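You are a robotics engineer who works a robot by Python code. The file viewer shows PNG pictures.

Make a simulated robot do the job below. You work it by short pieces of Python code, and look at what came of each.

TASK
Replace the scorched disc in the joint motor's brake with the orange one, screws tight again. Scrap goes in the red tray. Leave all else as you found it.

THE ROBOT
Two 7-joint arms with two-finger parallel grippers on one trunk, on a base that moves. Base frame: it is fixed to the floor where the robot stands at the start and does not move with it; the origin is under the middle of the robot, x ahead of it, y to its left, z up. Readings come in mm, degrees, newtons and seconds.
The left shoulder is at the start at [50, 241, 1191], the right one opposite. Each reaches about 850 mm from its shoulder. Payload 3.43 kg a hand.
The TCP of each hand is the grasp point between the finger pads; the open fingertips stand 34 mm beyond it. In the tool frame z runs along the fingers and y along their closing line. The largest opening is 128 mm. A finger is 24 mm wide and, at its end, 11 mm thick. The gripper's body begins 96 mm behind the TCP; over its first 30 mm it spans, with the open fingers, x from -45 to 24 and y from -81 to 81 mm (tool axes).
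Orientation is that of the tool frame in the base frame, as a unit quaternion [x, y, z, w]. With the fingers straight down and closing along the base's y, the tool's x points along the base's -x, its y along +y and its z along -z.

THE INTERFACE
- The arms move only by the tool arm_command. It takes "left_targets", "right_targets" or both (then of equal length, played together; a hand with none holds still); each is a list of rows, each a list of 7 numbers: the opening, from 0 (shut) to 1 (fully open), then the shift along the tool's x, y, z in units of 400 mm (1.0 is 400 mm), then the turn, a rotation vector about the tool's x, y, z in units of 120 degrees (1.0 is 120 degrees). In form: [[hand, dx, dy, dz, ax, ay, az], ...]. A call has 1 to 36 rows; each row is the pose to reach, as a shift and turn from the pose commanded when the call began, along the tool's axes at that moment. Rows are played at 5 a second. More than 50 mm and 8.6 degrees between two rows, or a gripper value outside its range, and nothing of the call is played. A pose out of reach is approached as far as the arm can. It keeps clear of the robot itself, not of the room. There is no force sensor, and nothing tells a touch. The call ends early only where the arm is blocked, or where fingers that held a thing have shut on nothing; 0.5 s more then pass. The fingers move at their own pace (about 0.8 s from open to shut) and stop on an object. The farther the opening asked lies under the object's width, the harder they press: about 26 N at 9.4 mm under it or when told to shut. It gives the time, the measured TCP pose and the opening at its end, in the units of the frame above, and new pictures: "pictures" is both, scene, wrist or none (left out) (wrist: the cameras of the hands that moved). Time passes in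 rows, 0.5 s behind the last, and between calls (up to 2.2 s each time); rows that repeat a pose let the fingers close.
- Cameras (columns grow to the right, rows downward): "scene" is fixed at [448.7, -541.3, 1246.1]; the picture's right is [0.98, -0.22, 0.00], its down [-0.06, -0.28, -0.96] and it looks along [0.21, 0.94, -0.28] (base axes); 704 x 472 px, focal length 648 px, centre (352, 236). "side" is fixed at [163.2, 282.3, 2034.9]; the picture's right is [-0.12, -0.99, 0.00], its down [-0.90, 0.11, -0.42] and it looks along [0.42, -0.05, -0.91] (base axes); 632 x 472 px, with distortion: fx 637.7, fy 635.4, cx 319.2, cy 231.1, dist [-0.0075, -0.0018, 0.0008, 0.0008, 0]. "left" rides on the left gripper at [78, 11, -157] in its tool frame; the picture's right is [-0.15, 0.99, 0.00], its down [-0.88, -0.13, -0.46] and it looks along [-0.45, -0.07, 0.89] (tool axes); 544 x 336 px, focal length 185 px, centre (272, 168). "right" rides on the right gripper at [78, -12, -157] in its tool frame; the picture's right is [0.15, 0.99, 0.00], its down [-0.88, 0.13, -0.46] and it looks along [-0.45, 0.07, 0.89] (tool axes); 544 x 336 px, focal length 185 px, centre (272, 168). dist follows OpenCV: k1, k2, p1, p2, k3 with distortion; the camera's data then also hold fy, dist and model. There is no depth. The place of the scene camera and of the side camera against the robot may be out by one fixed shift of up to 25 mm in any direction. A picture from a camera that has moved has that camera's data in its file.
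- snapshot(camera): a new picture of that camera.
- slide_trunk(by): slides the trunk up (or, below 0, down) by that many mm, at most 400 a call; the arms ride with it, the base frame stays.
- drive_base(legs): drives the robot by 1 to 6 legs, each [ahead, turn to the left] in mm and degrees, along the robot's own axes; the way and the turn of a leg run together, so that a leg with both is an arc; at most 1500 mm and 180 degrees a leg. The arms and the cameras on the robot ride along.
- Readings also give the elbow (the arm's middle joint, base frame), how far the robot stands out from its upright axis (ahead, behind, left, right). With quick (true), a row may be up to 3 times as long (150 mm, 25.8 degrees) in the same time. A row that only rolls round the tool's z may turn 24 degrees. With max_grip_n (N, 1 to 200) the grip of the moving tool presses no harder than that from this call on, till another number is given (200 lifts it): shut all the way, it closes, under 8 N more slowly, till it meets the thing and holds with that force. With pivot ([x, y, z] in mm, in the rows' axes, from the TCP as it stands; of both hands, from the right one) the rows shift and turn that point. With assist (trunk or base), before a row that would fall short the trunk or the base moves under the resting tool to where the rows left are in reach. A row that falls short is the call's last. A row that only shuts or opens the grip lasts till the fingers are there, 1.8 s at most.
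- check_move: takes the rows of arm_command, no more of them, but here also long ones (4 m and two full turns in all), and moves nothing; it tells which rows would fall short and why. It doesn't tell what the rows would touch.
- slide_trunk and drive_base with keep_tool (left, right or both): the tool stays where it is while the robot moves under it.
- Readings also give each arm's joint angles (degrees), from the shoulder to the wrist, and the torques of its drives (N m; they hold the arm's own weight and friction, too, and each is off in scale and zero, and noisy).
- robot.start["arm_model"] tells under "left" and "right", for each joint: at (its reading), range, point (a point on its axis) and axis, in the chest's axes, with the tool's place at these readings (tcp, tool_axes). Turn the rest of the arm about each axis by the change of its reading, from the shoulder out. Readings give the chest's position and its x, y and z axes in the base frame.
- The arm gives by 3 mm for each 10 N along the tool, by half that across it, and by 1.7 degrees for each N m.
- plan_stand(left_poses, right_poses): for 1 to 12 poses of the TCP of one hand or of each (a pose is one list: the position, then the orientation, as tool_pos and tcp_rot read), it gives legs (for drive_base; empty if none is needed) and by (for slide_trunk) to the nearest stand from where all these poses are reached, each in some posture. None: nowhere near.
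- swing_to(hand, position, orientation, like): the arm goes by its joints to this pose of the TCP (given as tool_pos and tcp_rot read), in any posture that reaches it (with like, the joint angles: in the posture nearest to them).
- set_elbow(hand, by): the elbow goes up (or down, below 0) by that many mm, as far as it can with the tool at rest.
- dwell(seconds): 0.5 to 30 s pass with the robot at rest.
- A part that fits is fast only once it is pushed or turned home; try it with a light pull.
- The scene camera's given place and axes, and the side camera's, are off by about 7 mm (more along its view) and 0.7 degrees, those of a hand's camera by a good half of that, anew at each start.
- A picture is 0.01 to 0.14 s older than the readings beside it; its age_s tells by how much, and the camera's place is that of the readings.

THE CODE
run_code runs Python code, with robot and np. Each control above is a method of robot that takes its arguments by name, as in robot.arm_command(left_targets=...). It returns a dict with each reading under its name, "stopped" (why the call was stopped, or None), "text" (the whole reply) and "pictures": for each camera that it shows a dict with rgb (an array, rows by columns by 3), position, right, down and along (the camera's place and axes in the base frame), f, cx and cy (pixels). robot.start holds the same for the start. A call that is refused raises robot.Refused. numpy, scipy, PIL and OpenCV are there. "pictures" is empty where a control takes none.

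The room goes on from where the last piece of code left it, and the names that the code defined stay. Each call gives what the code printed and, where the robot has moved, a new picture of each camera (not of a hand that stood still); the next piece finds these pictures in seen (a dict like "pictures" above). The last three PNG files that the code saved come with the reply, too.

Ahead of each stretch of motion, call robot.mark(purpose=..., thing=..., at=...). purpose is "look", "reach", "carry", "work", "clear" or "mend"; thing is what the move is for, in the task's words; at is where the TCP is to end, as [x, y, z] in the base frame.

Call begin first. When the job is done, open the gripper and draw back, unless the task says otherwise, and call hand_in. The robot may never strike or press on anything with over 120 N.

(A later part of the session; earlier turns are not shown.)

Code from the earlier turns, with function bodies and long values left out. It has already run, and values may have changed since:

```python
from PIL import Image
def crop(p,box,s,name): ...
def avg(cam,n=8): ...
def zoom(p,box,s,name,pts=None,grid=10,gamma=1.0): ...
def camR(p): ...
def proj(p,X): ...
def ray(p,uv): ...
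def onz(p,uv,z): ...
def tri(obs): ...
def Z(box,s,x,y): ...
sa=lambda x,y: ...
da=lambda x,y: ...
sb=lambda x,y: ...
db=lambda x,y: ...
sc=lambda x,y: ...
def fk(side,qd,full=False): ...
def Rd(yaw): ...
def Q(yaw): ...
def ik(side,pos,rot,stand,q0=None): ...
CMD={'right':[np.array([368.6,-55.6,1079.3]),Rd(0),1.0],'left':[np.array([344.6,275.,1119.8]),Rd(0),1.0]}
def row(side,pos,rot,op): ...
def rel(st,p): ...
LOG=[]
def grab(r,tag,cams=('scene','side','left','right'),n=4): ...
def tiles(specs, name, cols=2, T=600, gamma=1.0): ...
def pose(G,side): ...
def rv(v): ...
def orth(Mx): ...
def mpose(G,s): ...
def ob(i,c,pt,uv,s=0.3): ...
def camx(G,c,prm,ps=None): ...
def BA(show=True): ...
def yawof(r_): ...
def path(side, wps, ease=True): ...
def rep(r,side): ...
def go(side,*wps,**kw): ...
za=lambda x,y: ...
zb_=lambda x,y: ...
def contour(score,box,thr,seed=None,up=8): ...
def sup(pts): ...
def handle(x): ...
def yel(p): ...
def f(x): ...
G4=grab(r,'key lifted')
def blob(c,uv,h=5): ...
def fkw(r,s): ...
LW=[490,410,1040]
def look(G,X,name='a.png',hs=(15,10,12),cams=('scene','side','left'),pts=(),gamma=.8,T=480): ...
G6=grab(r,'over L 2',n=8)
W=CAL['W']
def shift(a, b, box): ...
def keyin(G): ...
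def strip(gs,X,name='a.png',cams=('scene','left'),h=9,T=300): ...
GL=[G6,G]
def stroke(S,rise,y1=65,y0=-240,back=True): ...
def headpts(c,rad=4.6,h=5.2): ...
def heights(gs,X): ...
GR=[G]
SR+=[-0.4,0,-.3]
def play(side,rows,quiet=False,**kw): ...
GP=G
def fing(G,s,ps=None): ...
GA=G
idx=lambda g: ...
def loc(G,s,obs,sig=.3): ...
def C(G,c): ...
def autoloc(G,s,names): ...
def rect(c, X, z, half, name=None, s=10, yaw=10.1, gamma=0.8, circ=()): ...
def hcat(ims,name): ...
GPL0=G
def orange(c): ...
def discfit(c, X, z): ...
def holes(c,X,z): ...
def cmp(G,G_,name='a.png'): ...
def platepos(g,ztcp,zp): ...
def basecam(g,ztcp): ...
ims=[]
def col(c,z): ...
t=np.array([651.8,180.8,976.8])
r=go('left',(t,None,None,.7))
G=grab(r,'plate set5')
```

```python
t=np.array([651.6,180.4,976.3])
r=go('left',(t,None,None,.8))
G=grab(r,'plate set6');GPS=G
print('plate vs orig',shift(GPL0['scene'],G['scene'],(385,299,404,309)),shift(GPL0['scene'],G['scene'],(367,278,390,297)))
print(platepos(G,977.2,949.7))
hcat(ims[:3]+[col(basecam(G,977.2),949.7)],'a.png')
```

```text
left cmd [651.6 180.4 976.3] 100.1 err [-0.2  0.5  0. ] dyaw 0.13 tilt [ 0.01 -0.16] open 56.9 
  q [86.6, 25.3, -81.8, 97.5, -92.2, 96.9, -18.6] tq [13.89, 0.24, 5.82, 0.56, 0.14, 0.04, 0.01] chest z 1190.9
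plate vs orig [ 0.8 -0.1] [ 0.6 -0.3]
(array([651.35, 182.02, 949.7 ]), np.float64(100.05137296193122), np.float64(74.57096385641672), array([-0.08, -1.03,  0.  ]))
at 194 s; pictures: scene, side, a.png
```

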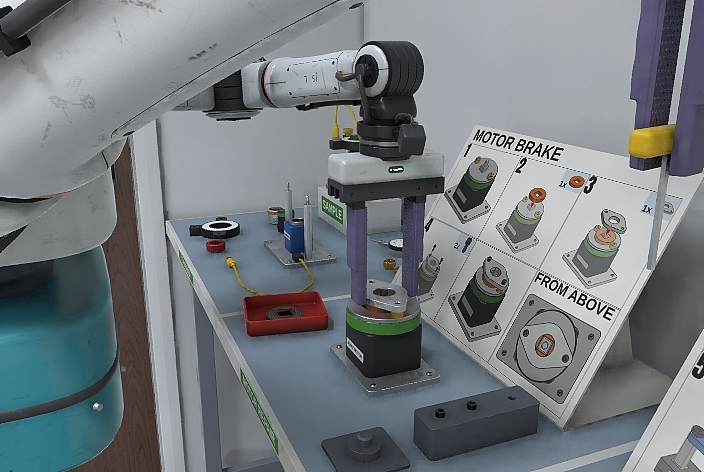

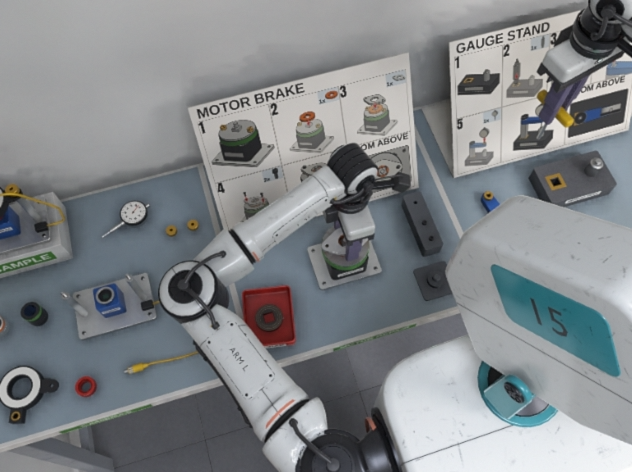

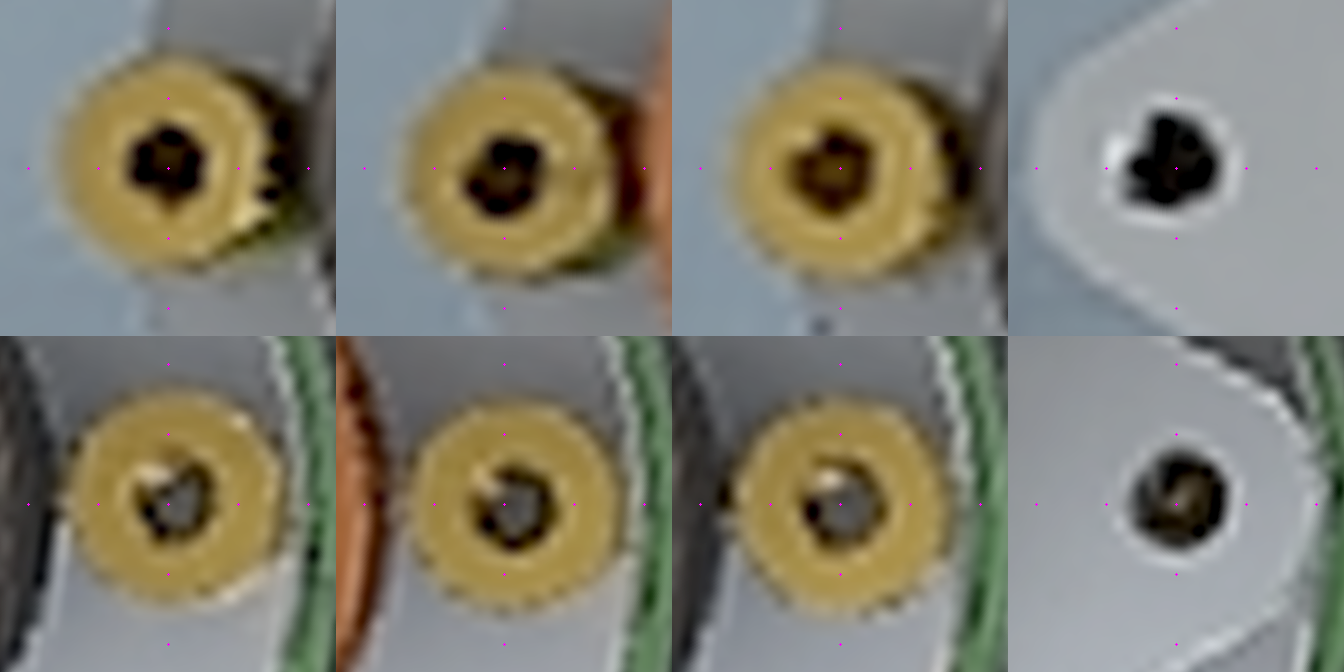

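```python
robot.mark(purpose='clear',thing='brake plate',at=[651.6,180.4,1005])
r=go('left',(t,None,76,3),(t+[0,0,12],None,None,12),(t+[0,0,30],None,None,18),quiet=True)
t1=np.array([662.2,6.1,931.])
robot.mark(purpose='reach',thing='right screw',at=[662.2,6.1,920.5])
r=go('left',([655,120,1014],68,None,30),([660,60,1000],38,24,30),([662,14,965],14,None,30),(t1+[0,0,14],10.65,None,22),(t1+[0,0,4],None,None,10),(t1,None,None,4))
G=grab(r,'over h1 again');p,r_=mpose(G,'left');print(p-CMD['left'][0])
print('plate vs orig',shift(GPL0['scene'],G['scene'],(385,299,404,309)),shift(GPL0['scene'],G['scene'],(367,278,390,297)))
tA=look(G,W['h1']+[0,0,8],cams=('scene','left'),hs=(25,15),T=600,pts=fing(G,'left')+[W['h1']+[0,0,6],np.r_[p[:2],891.6]],gamma=.6)
```

```text
left cmd [662.2   6.1 931. ] 10.7 err [ 0.3 -1.5 -0.6] dyaw -0.09 tilt [0.09 0.24] open 23.9 
  q [84.6, -5.0, -88.0, 75.3, -96.0, 91.2, -100.0] tq [15.62, -0.34, 6.39, 0.86, -0.03, -0.02, 0.05] chest z 1190.9
[-0.32 -1.77 -0.25]
plate vs orig [ 0.4 -0.2] [ 0.4 -0.2]
at 199 s; pictures: scene, left, side, a.png
```

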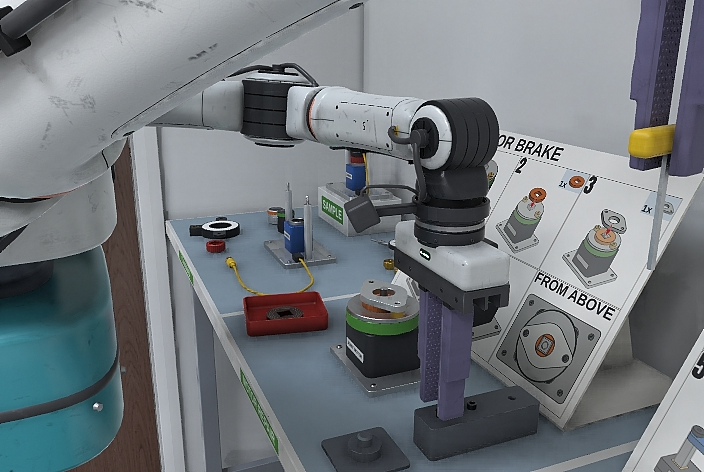

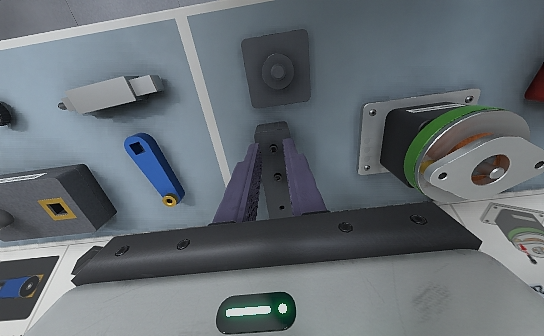

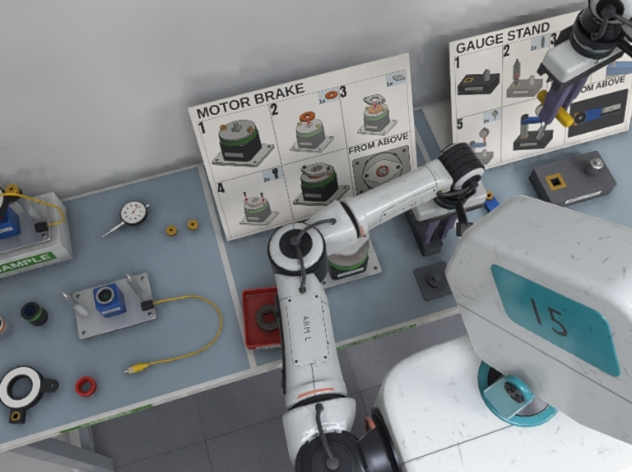

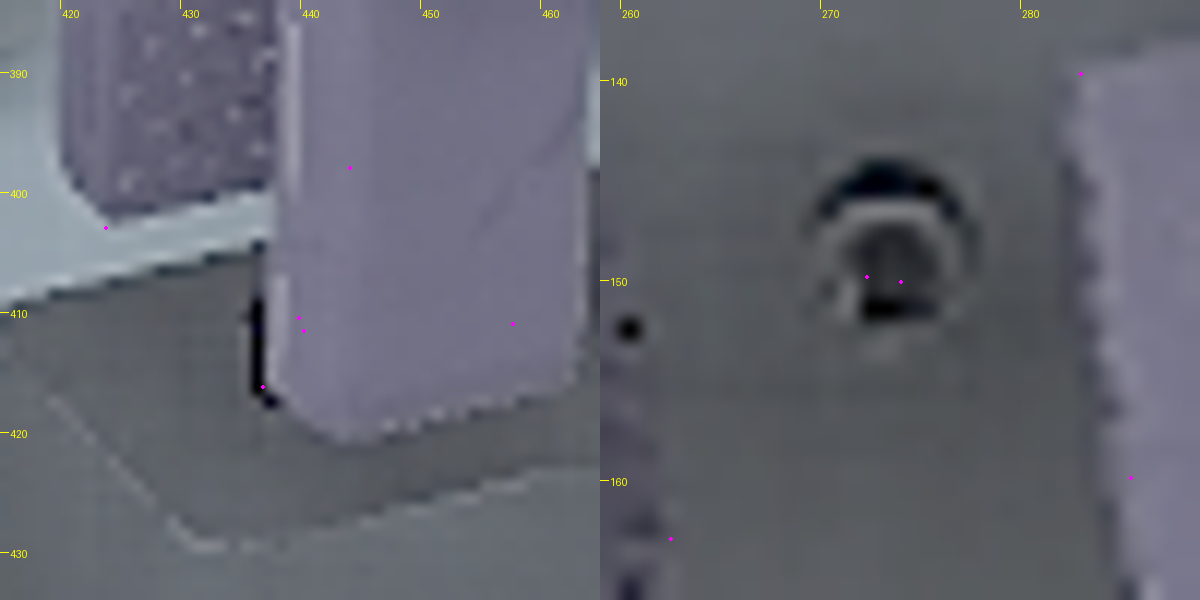

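```python
g1=np.array([662.0,7.1,920.2])
r=go('left',(g1+[0,0,7],None,None,4),(g1,None,None,3.5),(g1,None,0,4),max_grip_n=20);G=grab(r,'R regrip')
assert 7<r['left_opening']<11
t=np.array([657.6,145.2,1001.])
robot.mark(purpose='carry',thing='right screw into the brake',at=[657.6,145.2,989])
r=go('left',(g1+[0,0,16],None,None,5.4),(g1+[0,4,50],None,None,18),([660,60,1000],None,None,30),([658,125,1016],None,None,30),(t+[0,-2,12],None,None,19),(t+[0,0,4],None,None,9),(t,None,None,4))
G=grab(r,'R over hole');p,r_=mpose(G,'left');print(p-CMD['left'][0])
tA=look(G,p+r_@[0,0,44],cams=('scene','left'),hs=(12,12),pts=[p+r_@[0,0,z] for z in(28.8,47.6)]+[W['pR']]+fing(G,'left',(p,r_)),gamma=.7,T=600)
c=C(G,'left');print(onz(c,blob(c,proj(c,W['pL'])),949.7)-W['pL'])
```

```text
left cmd [662.    7.1 920.2] 10.7 err [-0.7  1.2 -0.6] dyaw -0.10 tilt [0.34 0.03] open 9.1 
  q [83.6, -4.4, -88.7, 75.7, -96.8, 90.0, -100.1] tq [13.94, -0.74, 5.38, 0.6, -0.02, -0.04, 0.0] chest z 1190.9
left cmd [ 657.6  145.2 1001. ] 10.7 err [-0.8 -1.4 -0.5] dyaw 0.02 tilt [-0.11 -0.01] open 9.1 
  q [89.8, 18.6, -81.8, 93.2, -89.6, 98.3, -105.6] tq [15.87, 0.28, 6.65, -0.13, 0.05, 0.04, -0.04] chest z 1190.9
[-1.07 -1.42 -1.03]
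[-0.41 -0.05  0.  ]
at 204 s; pictures: scene, left, side, a.png
```

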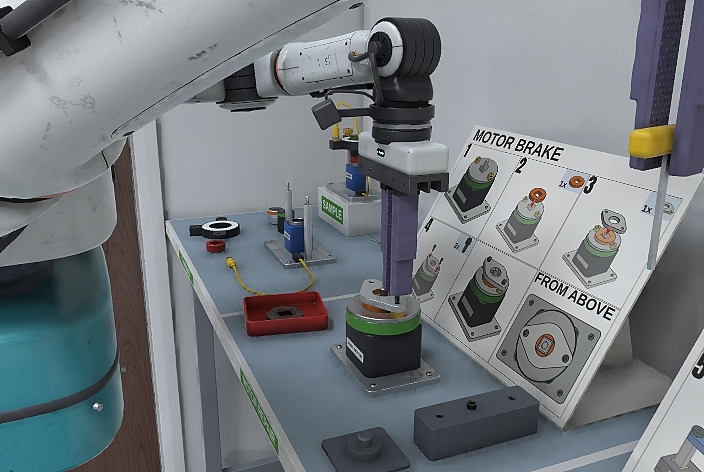

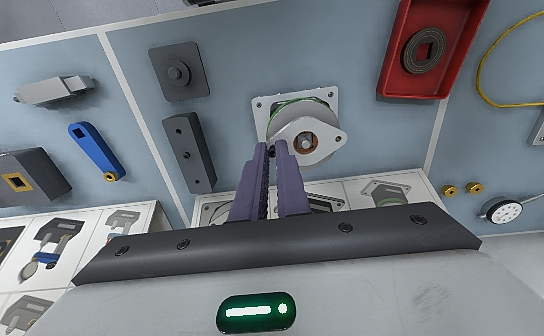

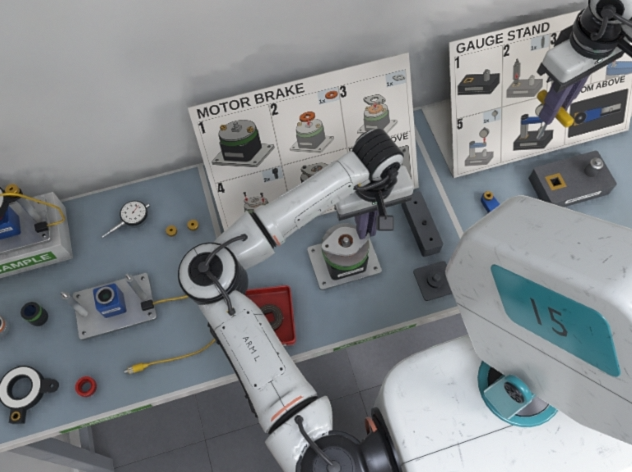

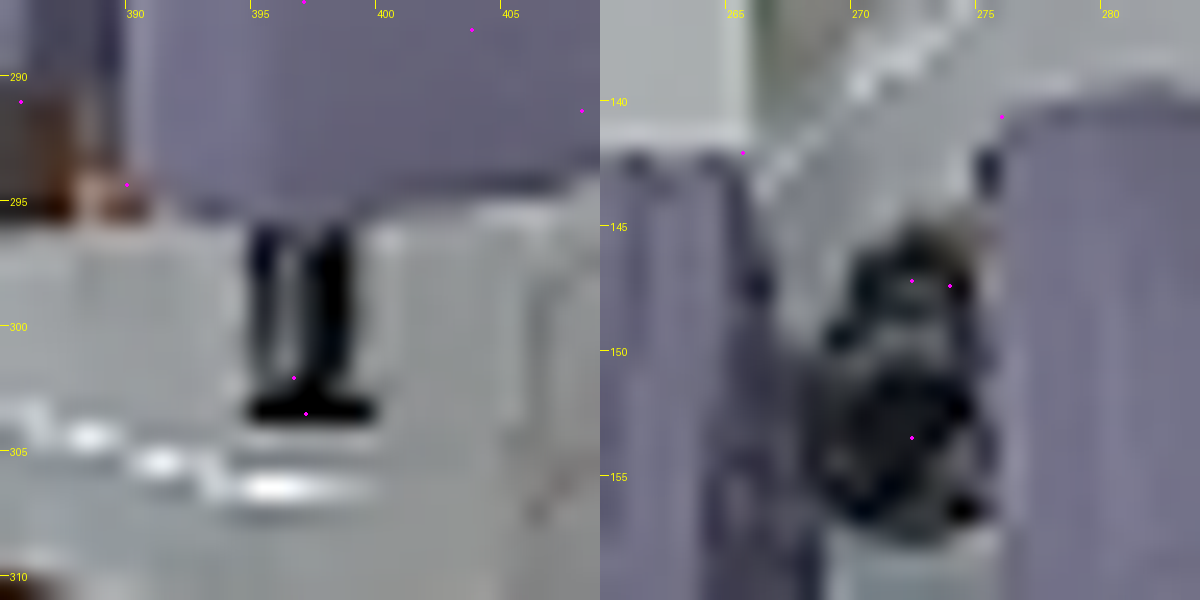

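```python
t=np.array([658.3,146.8,988.8])
r=go('left',(t+[0,0,12],None,None,1),(t,None,None,2))
G=grab(r,'R inserted');p,r_=mpose(G,'left');print(p-CMD['left'][0])
tA=look(G,p+r_@[0,0,36],cams=('scene','left'),hs=(20,12),pts=[p+r_@[0,0,z] for z in(28.8,47.6)]+[W['pR']]+fing(G,'left',(p,r_)),gamma=.7,T=600)
c=C(G,'left');print(onz(c,blob(c,proj(c,W['pL'])),949.7)-W['pL'],[onz(c,blob(c,proj(c,W[n]),4),W[n][2])-W[n] for n in('bFL','bFR','h1')])
print('finger',shift(LOG[-2]['scene'],G['scene'],(382,255,416,275)))
```

```text
left cmd [658.3 146.8 988.8] 10.7 err [-0.5 -0.8  1.8] dyaw -0.21 tilt [ 0.01 -0.11] open 9.1 
  q [88.8, 19.0, -82.4, 93.2, -90.6, 97.2, -106.1] tq [13.77, 0.68, 5.36, -0.54, -0.42, 0.18, 0.0] chest z 1191.0
[-0.36 -0.56  1.55]
[0.04 1.19 0.  ] [array([0.44, 1.  , 0.  ]), array([0.47, 0.44, 0.  ]), array([-0.13, -0.23,  0.  ])]
finger [0.6 8. ]
at 206 s; pictures: scene, left, side, a.png
```

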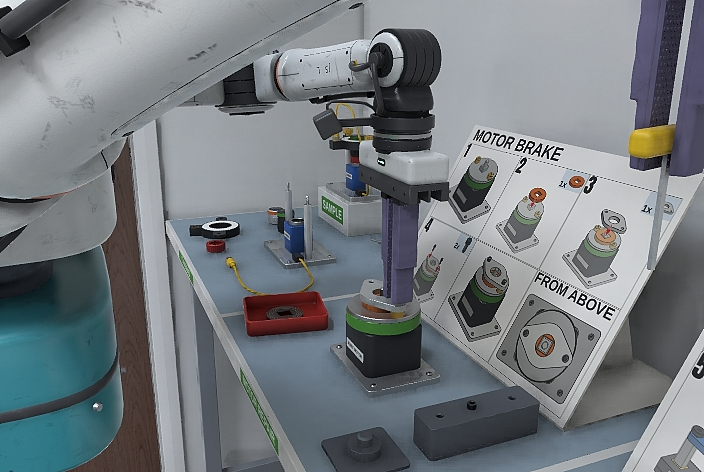

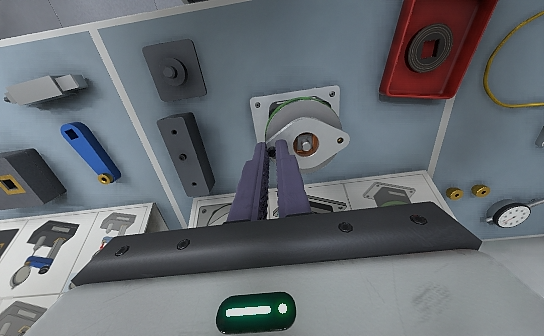

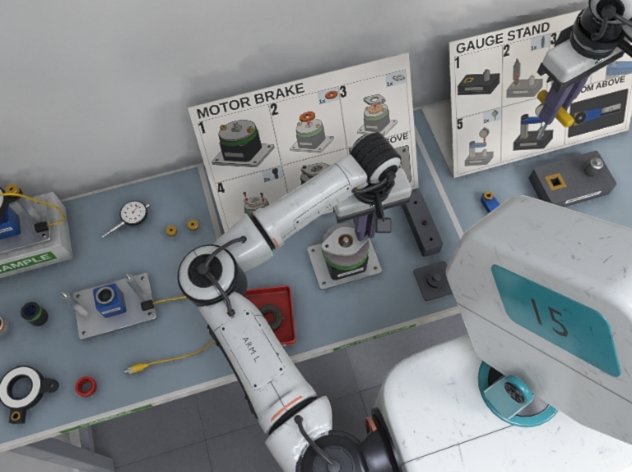

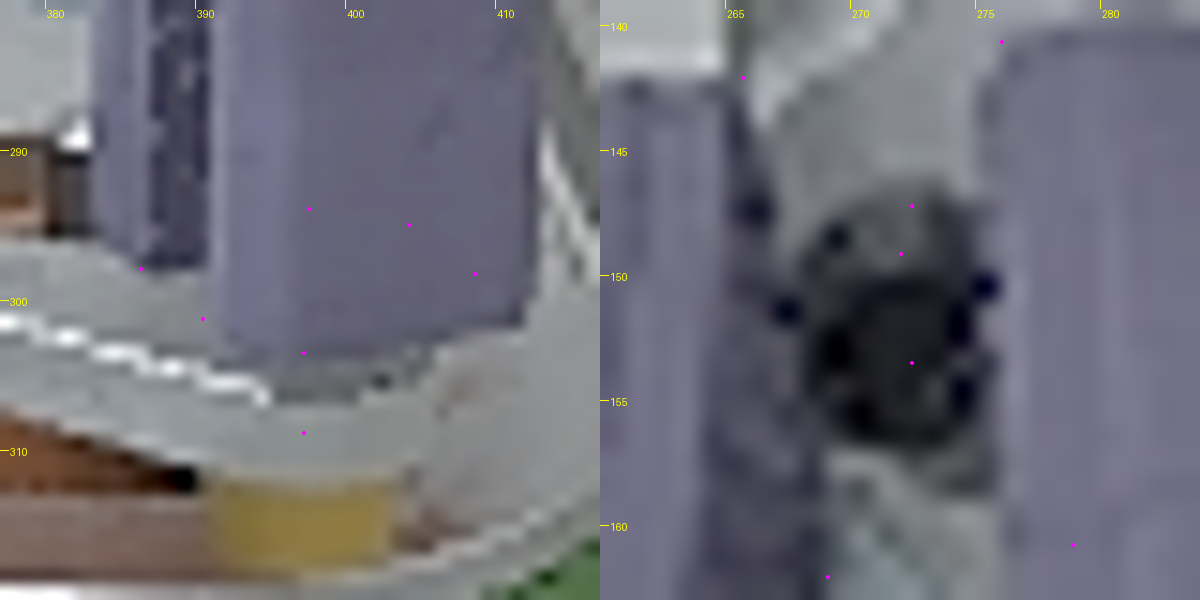

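```python
robot.mark(purpose='clear',thing='right screw',at=(t+[0,0,20]).tolist())
r=go('left',(t,None,24,3),(t+[0,0,20],None,None,10),quiet=True)
t1=np.array([698.2,12.9,931.])
robot.mark(purpose='reach',thing='left screw',at=[698.2,12.9,920.5])
r=go('left',([672,100,1012],None,None,26),([692,38,985],None,None,36),(t1+[0,0,18],None,None,22),(t1+[0,0,4],None,None,14),(t1,None,None,4))
G=grab(r,'over h2 again');p,r_=mpose(G,'left');print(p-CMD['left'][0])
print('plate vs orig',shift(GPL0['scene'],G['scene'],(367,278,390,297)))
tA=look(G,W['h2']+[0,0,8],cams=('scene','left'),hs=(25,15),T=600,pts=fing(G,'left')+[W['h2']+[0,0,6],np.r_[p[:2],891.6]],gamma=.6)
tiles([(G['scene'],(385,295),25),(GP['scene'],(385,295),25)],'b.png',T=700,gamma=.8)
```

```text
left cmd [698.2  12.9 931. ] 10.7 err [-0.1 -0.5 -1.7] dyaw -0.21 tilt [ 0.01 -0.11] open 24.1 
  q [85.1, -7.1, -88.0, 65.1, -95.4, 90.3, -108.1] tq [15.85, -0.54, 5.81, 0.97, -0.05, -0.06, 0.03] chest z 1190.9
[ 0.52 -0.33 -0.81]
plate vs orig [ 0.3 -0.1]
at 210 s; pictures: scene, left, side, a.png, b.png
```

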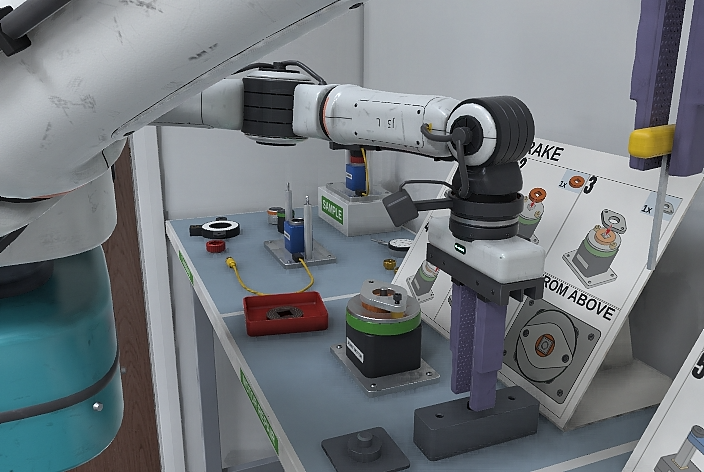

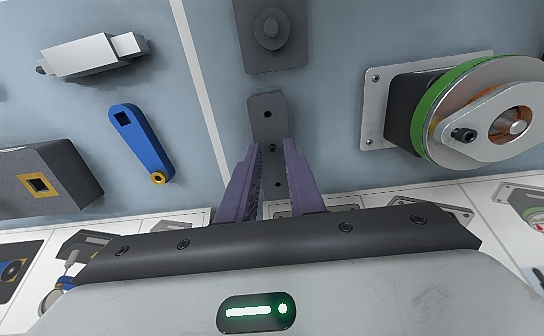

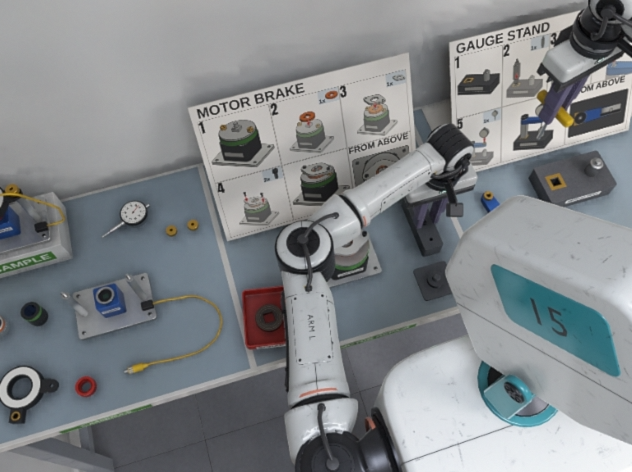

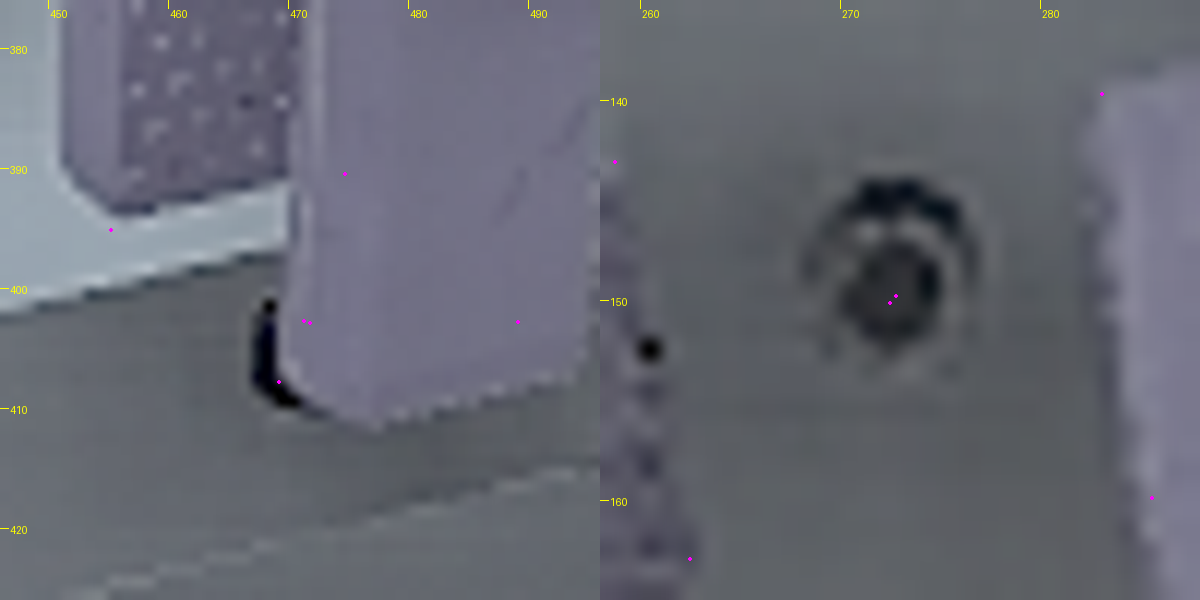

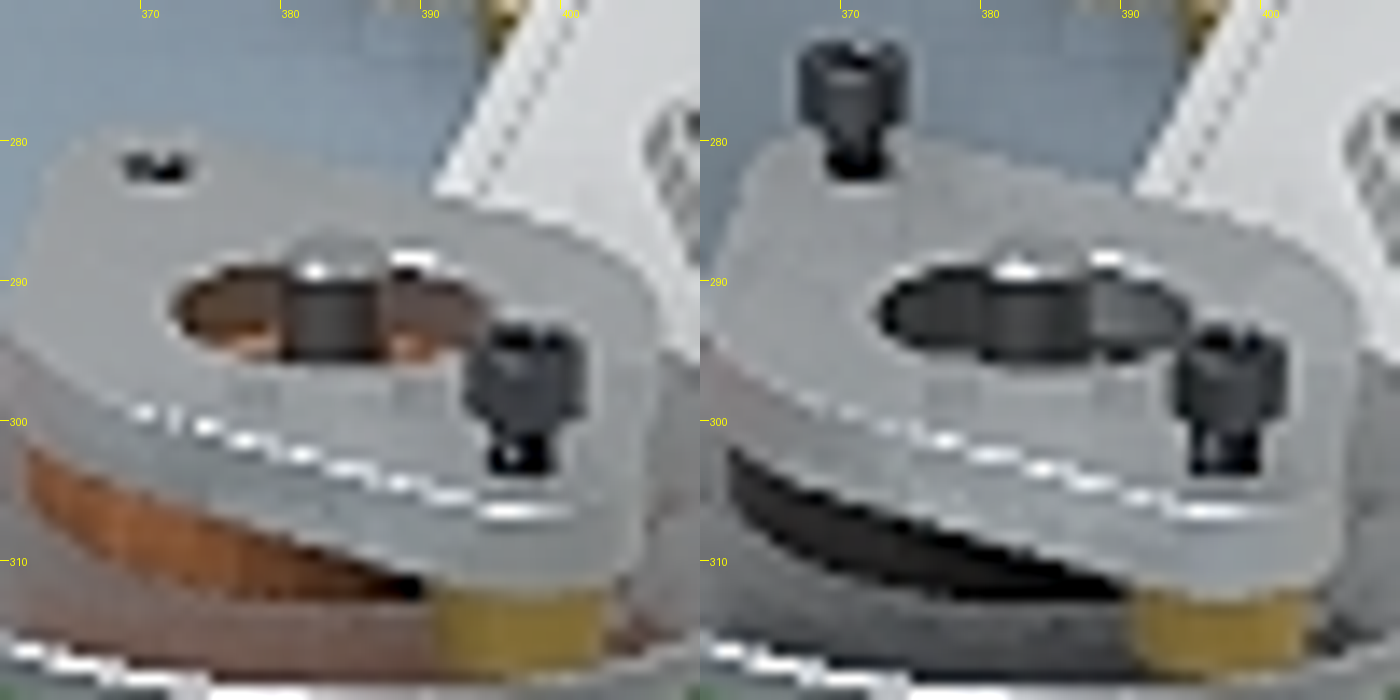

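```python
g1=np.array([697.9,12.8,920.4])
r=go('left',(g1+[0,0,7],None,None,4),(g1,None,None,3.5),(g1,None,0,4));G=grab(r,'L regrip')
assert 7<r['left_opening']<11
t=np.array([644.9,219.2,1001.])
robot.mark(purpose='carry',thing='left screw into the brake',at=[644.9,219.2,989])
r=go('left',(g1+[0,0,16],None,None,5.4),(g1+[0,4,50],None,None,18),([692,70,1008],None,None,34),([680,125,1023],None,None,30),([652,203,1022],None,None,30),(t+[0,-2,12],None,None,19),(t+[0,0,4],None,None,9),(t,None,None,4))
G=grab(r,'L over hole');p,r_=mpose(G,'left');print(p-CMD['left'][0])
tA=look(G,p+r_@[0,0,44],cams=('scene','left'),hs=(12,12),pts=[p+r_@[0,0,z] for z in(28.8,47.6)]+[W['pL']]+fing(G,'left',(p,r_)),gamma=.7,T=600)
c=C(G,'left');print([onz(c,blob(c,proj(c,W[n]),4),W[n][2])-W[n] for n in('bFL','bFR','h1')])
c=C(GA,'left');print([onz(c,blob(c,proj(c,W[n]),4),W[n][2])-W[n] for n in('bFL','bFR','h1')])
```

```text
left cmd [697.9  12.8 920.4] 10.7 err [ 0.6  1.4 -0.1] dyaw -0.21 tilt [ 0.01 -0.11] open 9.0 
  q [84.2, -6.9, -88.7, 65.4, -95.9, 89.4, -108.0] tq [15.82, -0.89, 5.87, 0.59, -0.01, 0.0, -0.01] chest z 1190.9
left cmd [ 644.9  219.2 1001. ] 10.7 err [-0.3  0.   1.6] dyaw -0.21 tilt [ 0.01 -0.11] open 8.9 
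  q [89.5, 31.3, -80.9, 100.1, -88.7, 98.7, -111.3] tq [14.84, 0.36, 6.51, -0.27, -0.05, -0.06, -0.07] chest z 1190.9
[ 0.38 -0.27  1.32]
[array([0.72, 1.59, 0.  ]), array([1.04, 1.27, 0.  ]), array([1.22, 1.02, 0.  ])]
[array([ 0.96, -0.1 ,  0.  ]), array([0.58, 0.04, 0.  ]), array([ 0.55, -0.37,  0.  ])]
at 215 s; pictures: scene, left, side, a.png
```

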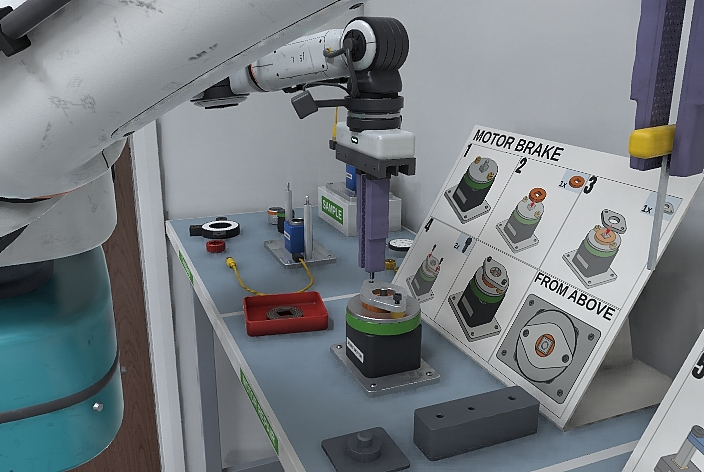

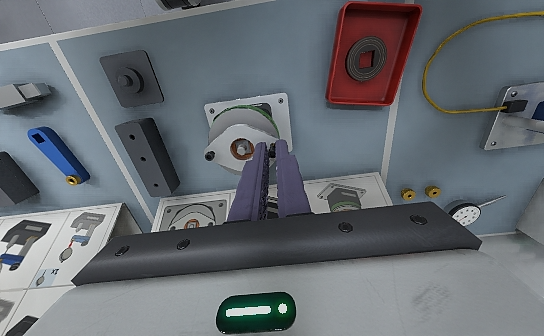

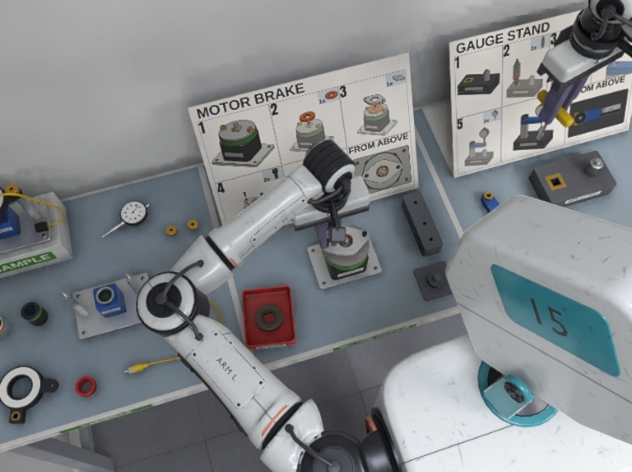

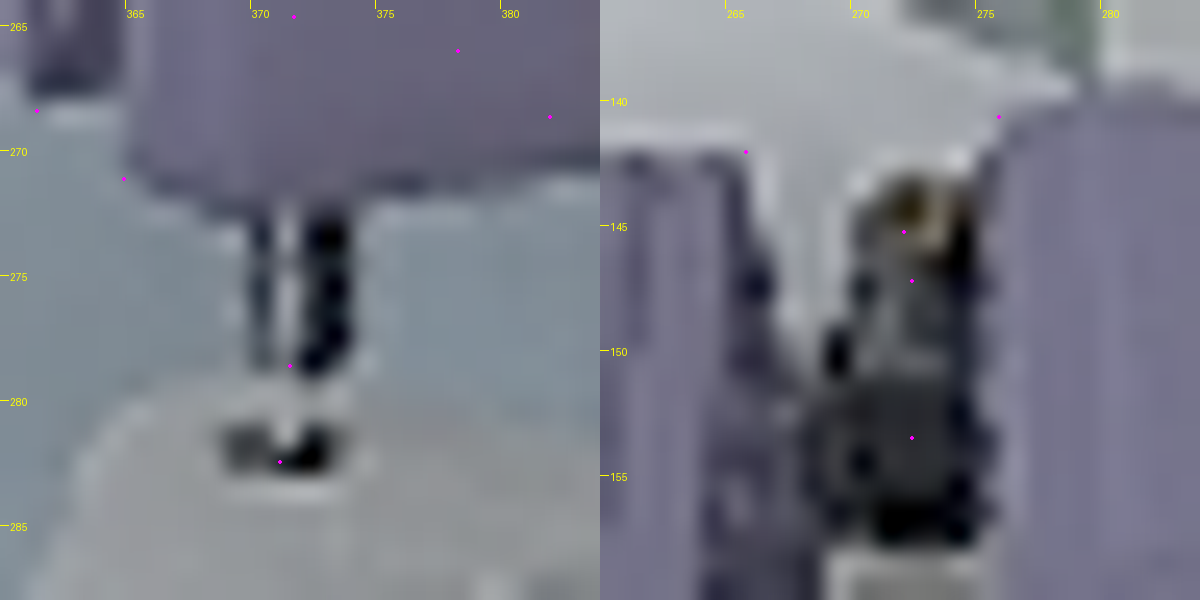

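```python
t=np.array([644.2,219.8,988.8])
r=go('left',(t+[0,0,11],None,None,1),(t,None,None,2))
G=grab(r,'L inserted');p,r_=mpose(G,'left');print(p-CMD['left'][0])
tA=look(G,p+r_@[0,0,36],cams=('scene','left'),hs=(20,12),pts=[p+r_@[0,0,z] for z in(28.8,47.6)]+[W['pL']]+fing(G,'left',(p,r_)),gamma=.7,T=600)
print('finger',shift(LOG[-2]['scene'],G['scene'],(358,235,388,255)))
```

```text
left cmd [644.2 219.8 988.8] 10.7 err [ 0.4 -1.2  0.3] dyaw -0.21 tilt [ 0.01 -0.11] open 9.1 
  q [88.2, 31.5, -81.7, 100.4, -90.0, 97.5, -111.4] tq [14.65, 0.84, 6.26, 0.16, -0.24, 0.2, 0.03] chest z 1190.9
[ 0.51 -1.48  0.23]
finger [-0.1  9.7]
at 217 s; pictures: scene, left, side, a.png
```

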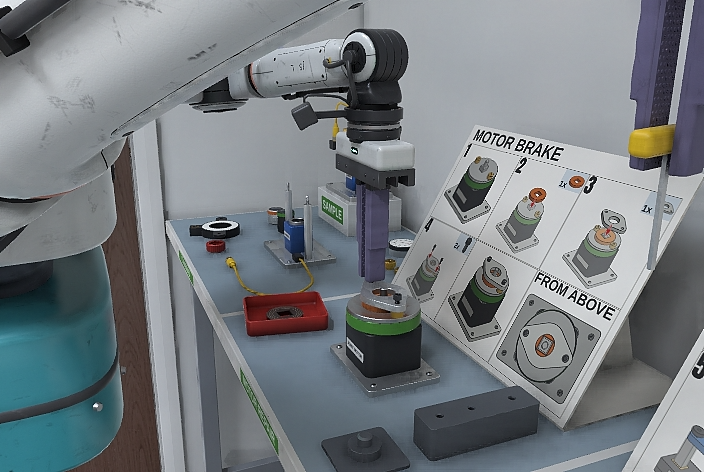

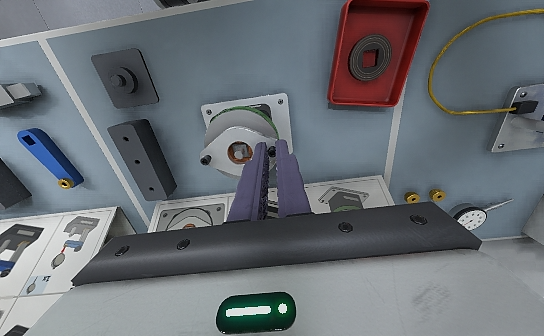

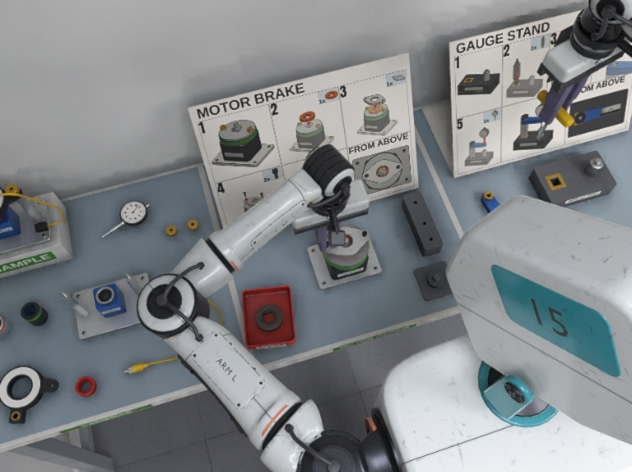

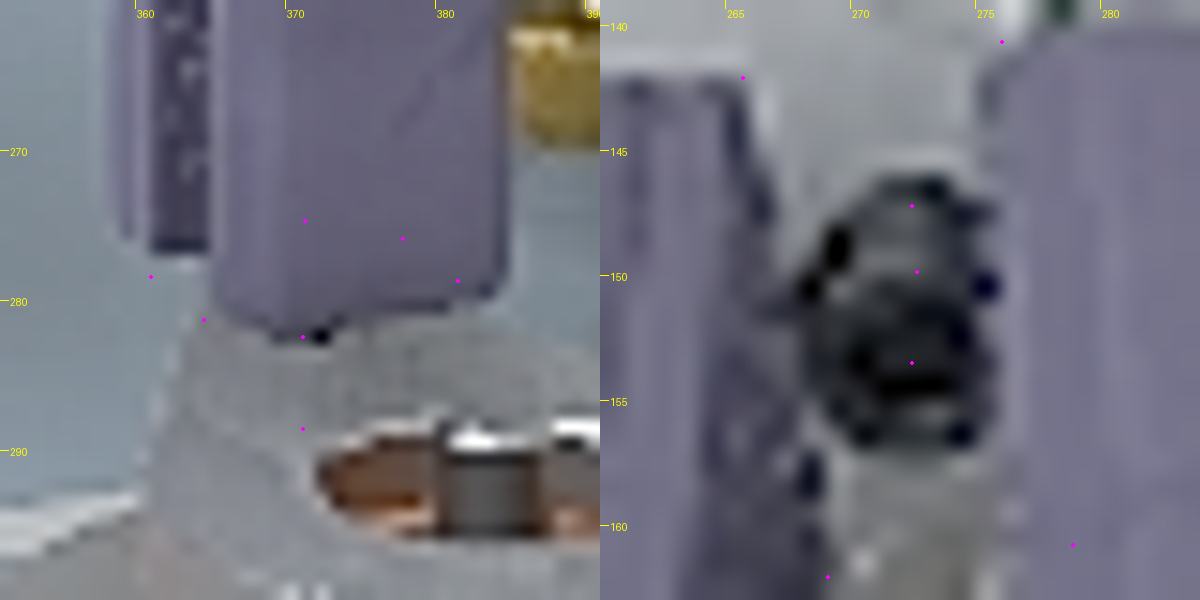

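```python
robot.mark(purpose='clear',thing='left screw',at=LW)
r=go('left',(t,None,28,3),(t+[0,0,22],None,None,11),([632,236,1025],None,None,26),([498,400,1040],None,None,44),(LW,None,None,13))
CMD['right'][0]=CMD['right'][0]+[0,1.,0]
robot.mark(purpose='carry',thing='hex key to the right screw',at=(SR+[0,0,11]).tolist())
r=go('right',([700,-20,1135],40,None,40),([660,132,1086],60,None,36),(SR+[0,0,16],63,None,14),(SR+[0,0,11],None,None,5))
G=grab(r,'key over R2');print(mpose(G,'right')[0]-CMD['right'][0],keyin(G));GT=[G]
tA=look(G,W['scrR']+[0,0,8],pts=[W['scrR']+[0,0,z] for z in(0,5,11,20)],hs=(12,12,12))
tiles([(G['scene'],(385,295),25),(GP['scene'],(385,295),25),(G['side'],(346,240),25),(GP['side'],(346,240),25)],'b.png',T=600,gamma=.8)
```

```text
left cmd [ 490.  410. 1040.] 10.7 err [0.5 0.2 0.5] dyaw -0.21 tilt [ 0.13 -0.22] open 28.1 
  q [88.7, 78.5, -70.4, 126.5, -78.9, 104.6, -130.8] tq [7.72, -0.42, 5.28, -1.01, -0.06, 0.09, 0.03] chest z 1190.9
right cmd [ 657.05  145.2  1067.  ] 63.0 err [ 2.85 -0.2   0.3 ] dyaw -0.23 tilt [ 0.12 -0.2 ] open 15.1 
  q [108.2, 3.4, -93.4, 76.9, -72.0, 92.2, -158.8] tq [13.24, 1.72, 5.79, -1.97, 0.0, -0.09, 0.17] chest z 1190.4
[ 2.14 -0.   -0.05] (np.float64(118.625), np.float64(189.625))
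at 223 s; pictures: scene, right, left, side, a.png, b.png
```

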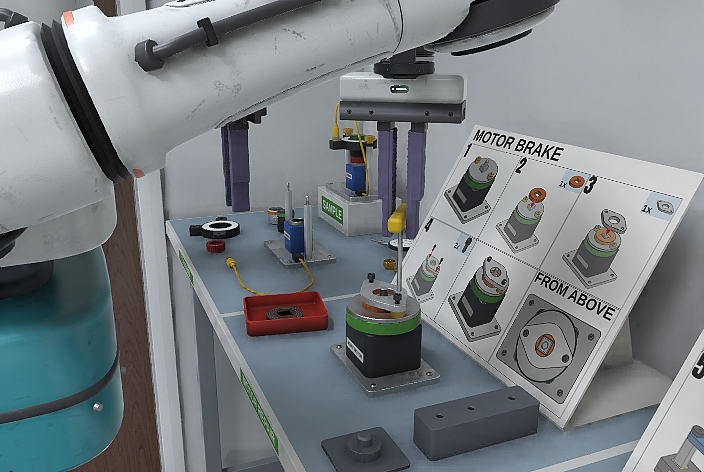

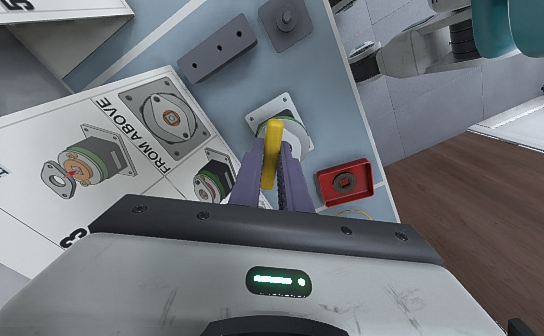

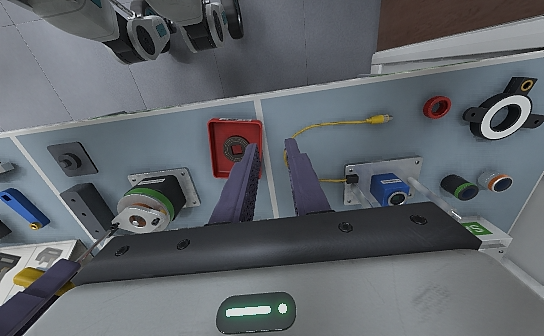

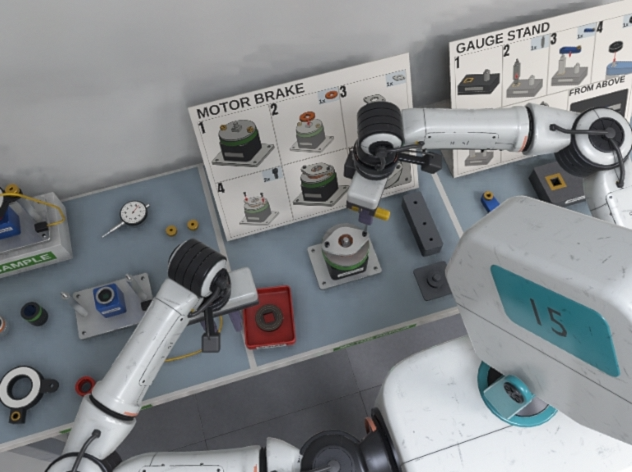

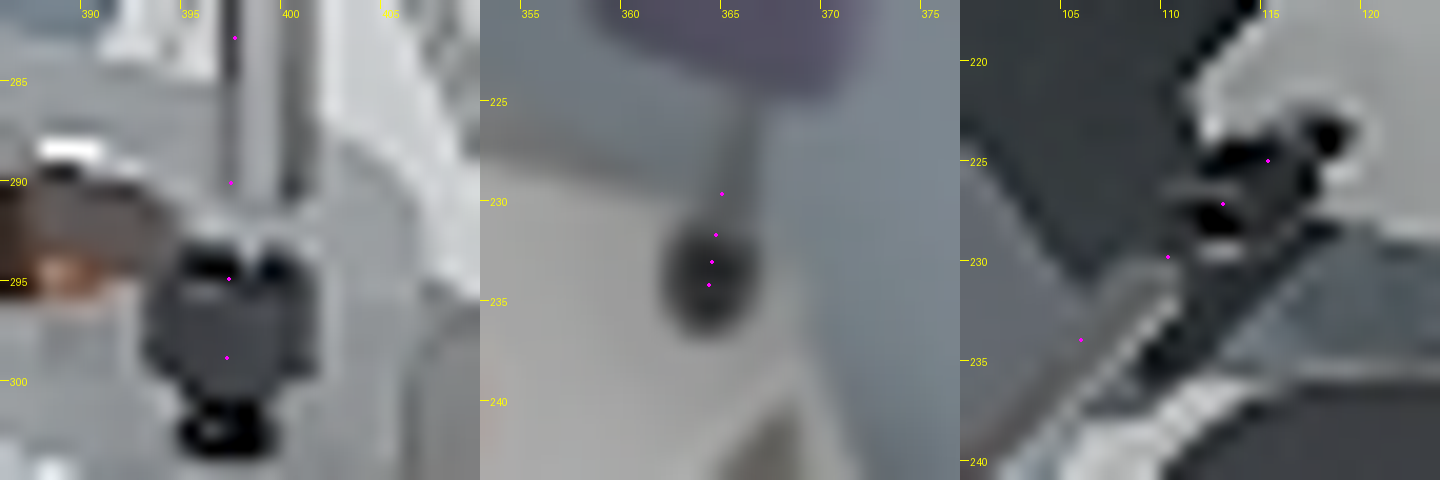

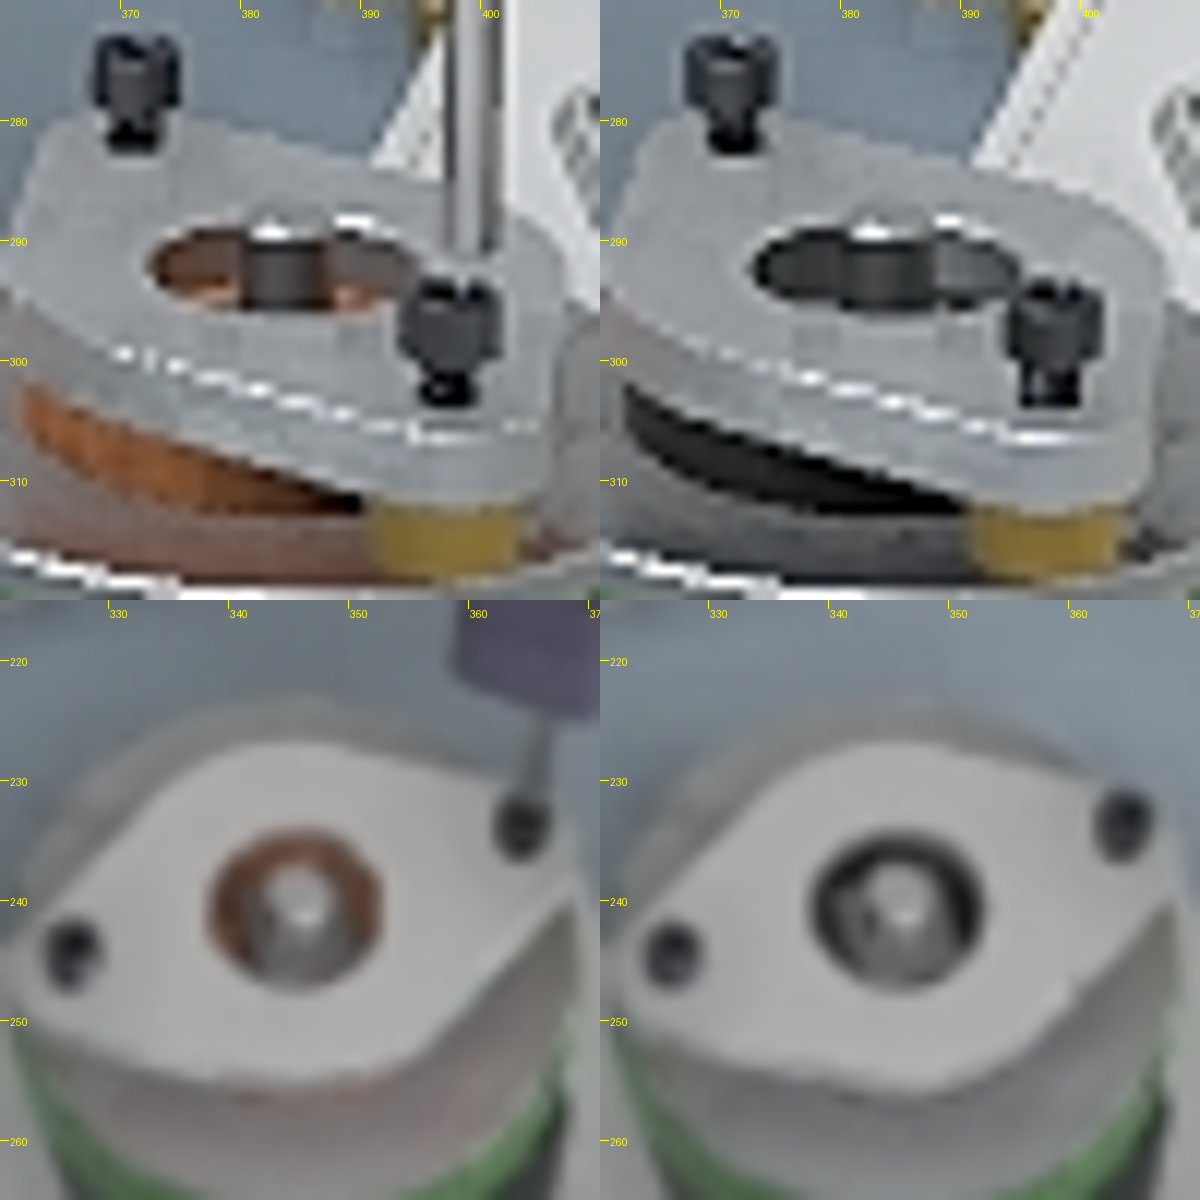

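```python
print([(g['tag'],)+tuple(map(float,keyin(g))) for g in [G4,G6]+GL[1::3]+GR[::2]+[G]])
tiles([(g['right'],(272,155),40) for g in (G6,GR[-2],G)],'a.png',cols=3,T=480)
p,r_=mpose(GP,'right');c=C(GP,'scene')
tiles([(c,(655,200),80,[proj(c,p+r_@[0,0,z]) for z in(34,60,80,101.1)]+[proj(c,x) for x in fing(GP,'right')])],'b.png',cols=1,T=960)
c=C(G,'right');p,r_=loc(G,'right',[(n,blob(c,proj(c,W[n]),4)) for n in('h1','h2','hk','bFR','bBR')])
tip=tri([(C(G,'scene'),tA(268,190)),(C(G,'side'),tA(725,226))]);print(tip,r_.T@(tip[0]-p),tip[0]-W['scrR'])
```

```text
[('key lifted', 119.75, 190.0), ('over L 2', 119.625, 190.875), ('L back1', 119.625, 191.625), ('L back4', 119.625, 191.5), ('L back7', 119.75, 191.375), ('over R', 119.375, 197.875), ('R back', 119.25, 190.25), ('R back', 119.375, 190.125), ('R back', 119.25, 190.125), ('key over R2', 118.625, 189.625)]
loc corr [-0.16 -0.49 -0.29 -0.05  0.02  0.12] res 0.71 true-cmd [ 1.98 -0.49 -0.35]
(array([659.1 , 144.56, 966.19]), [array([-0.3,  0.2]), array([-0. , -0.2])]) [ -0.19   0.26 100.47] [ 1.5  -1.06 10.64]
at 223 s; pictures: a.png, b.png
```

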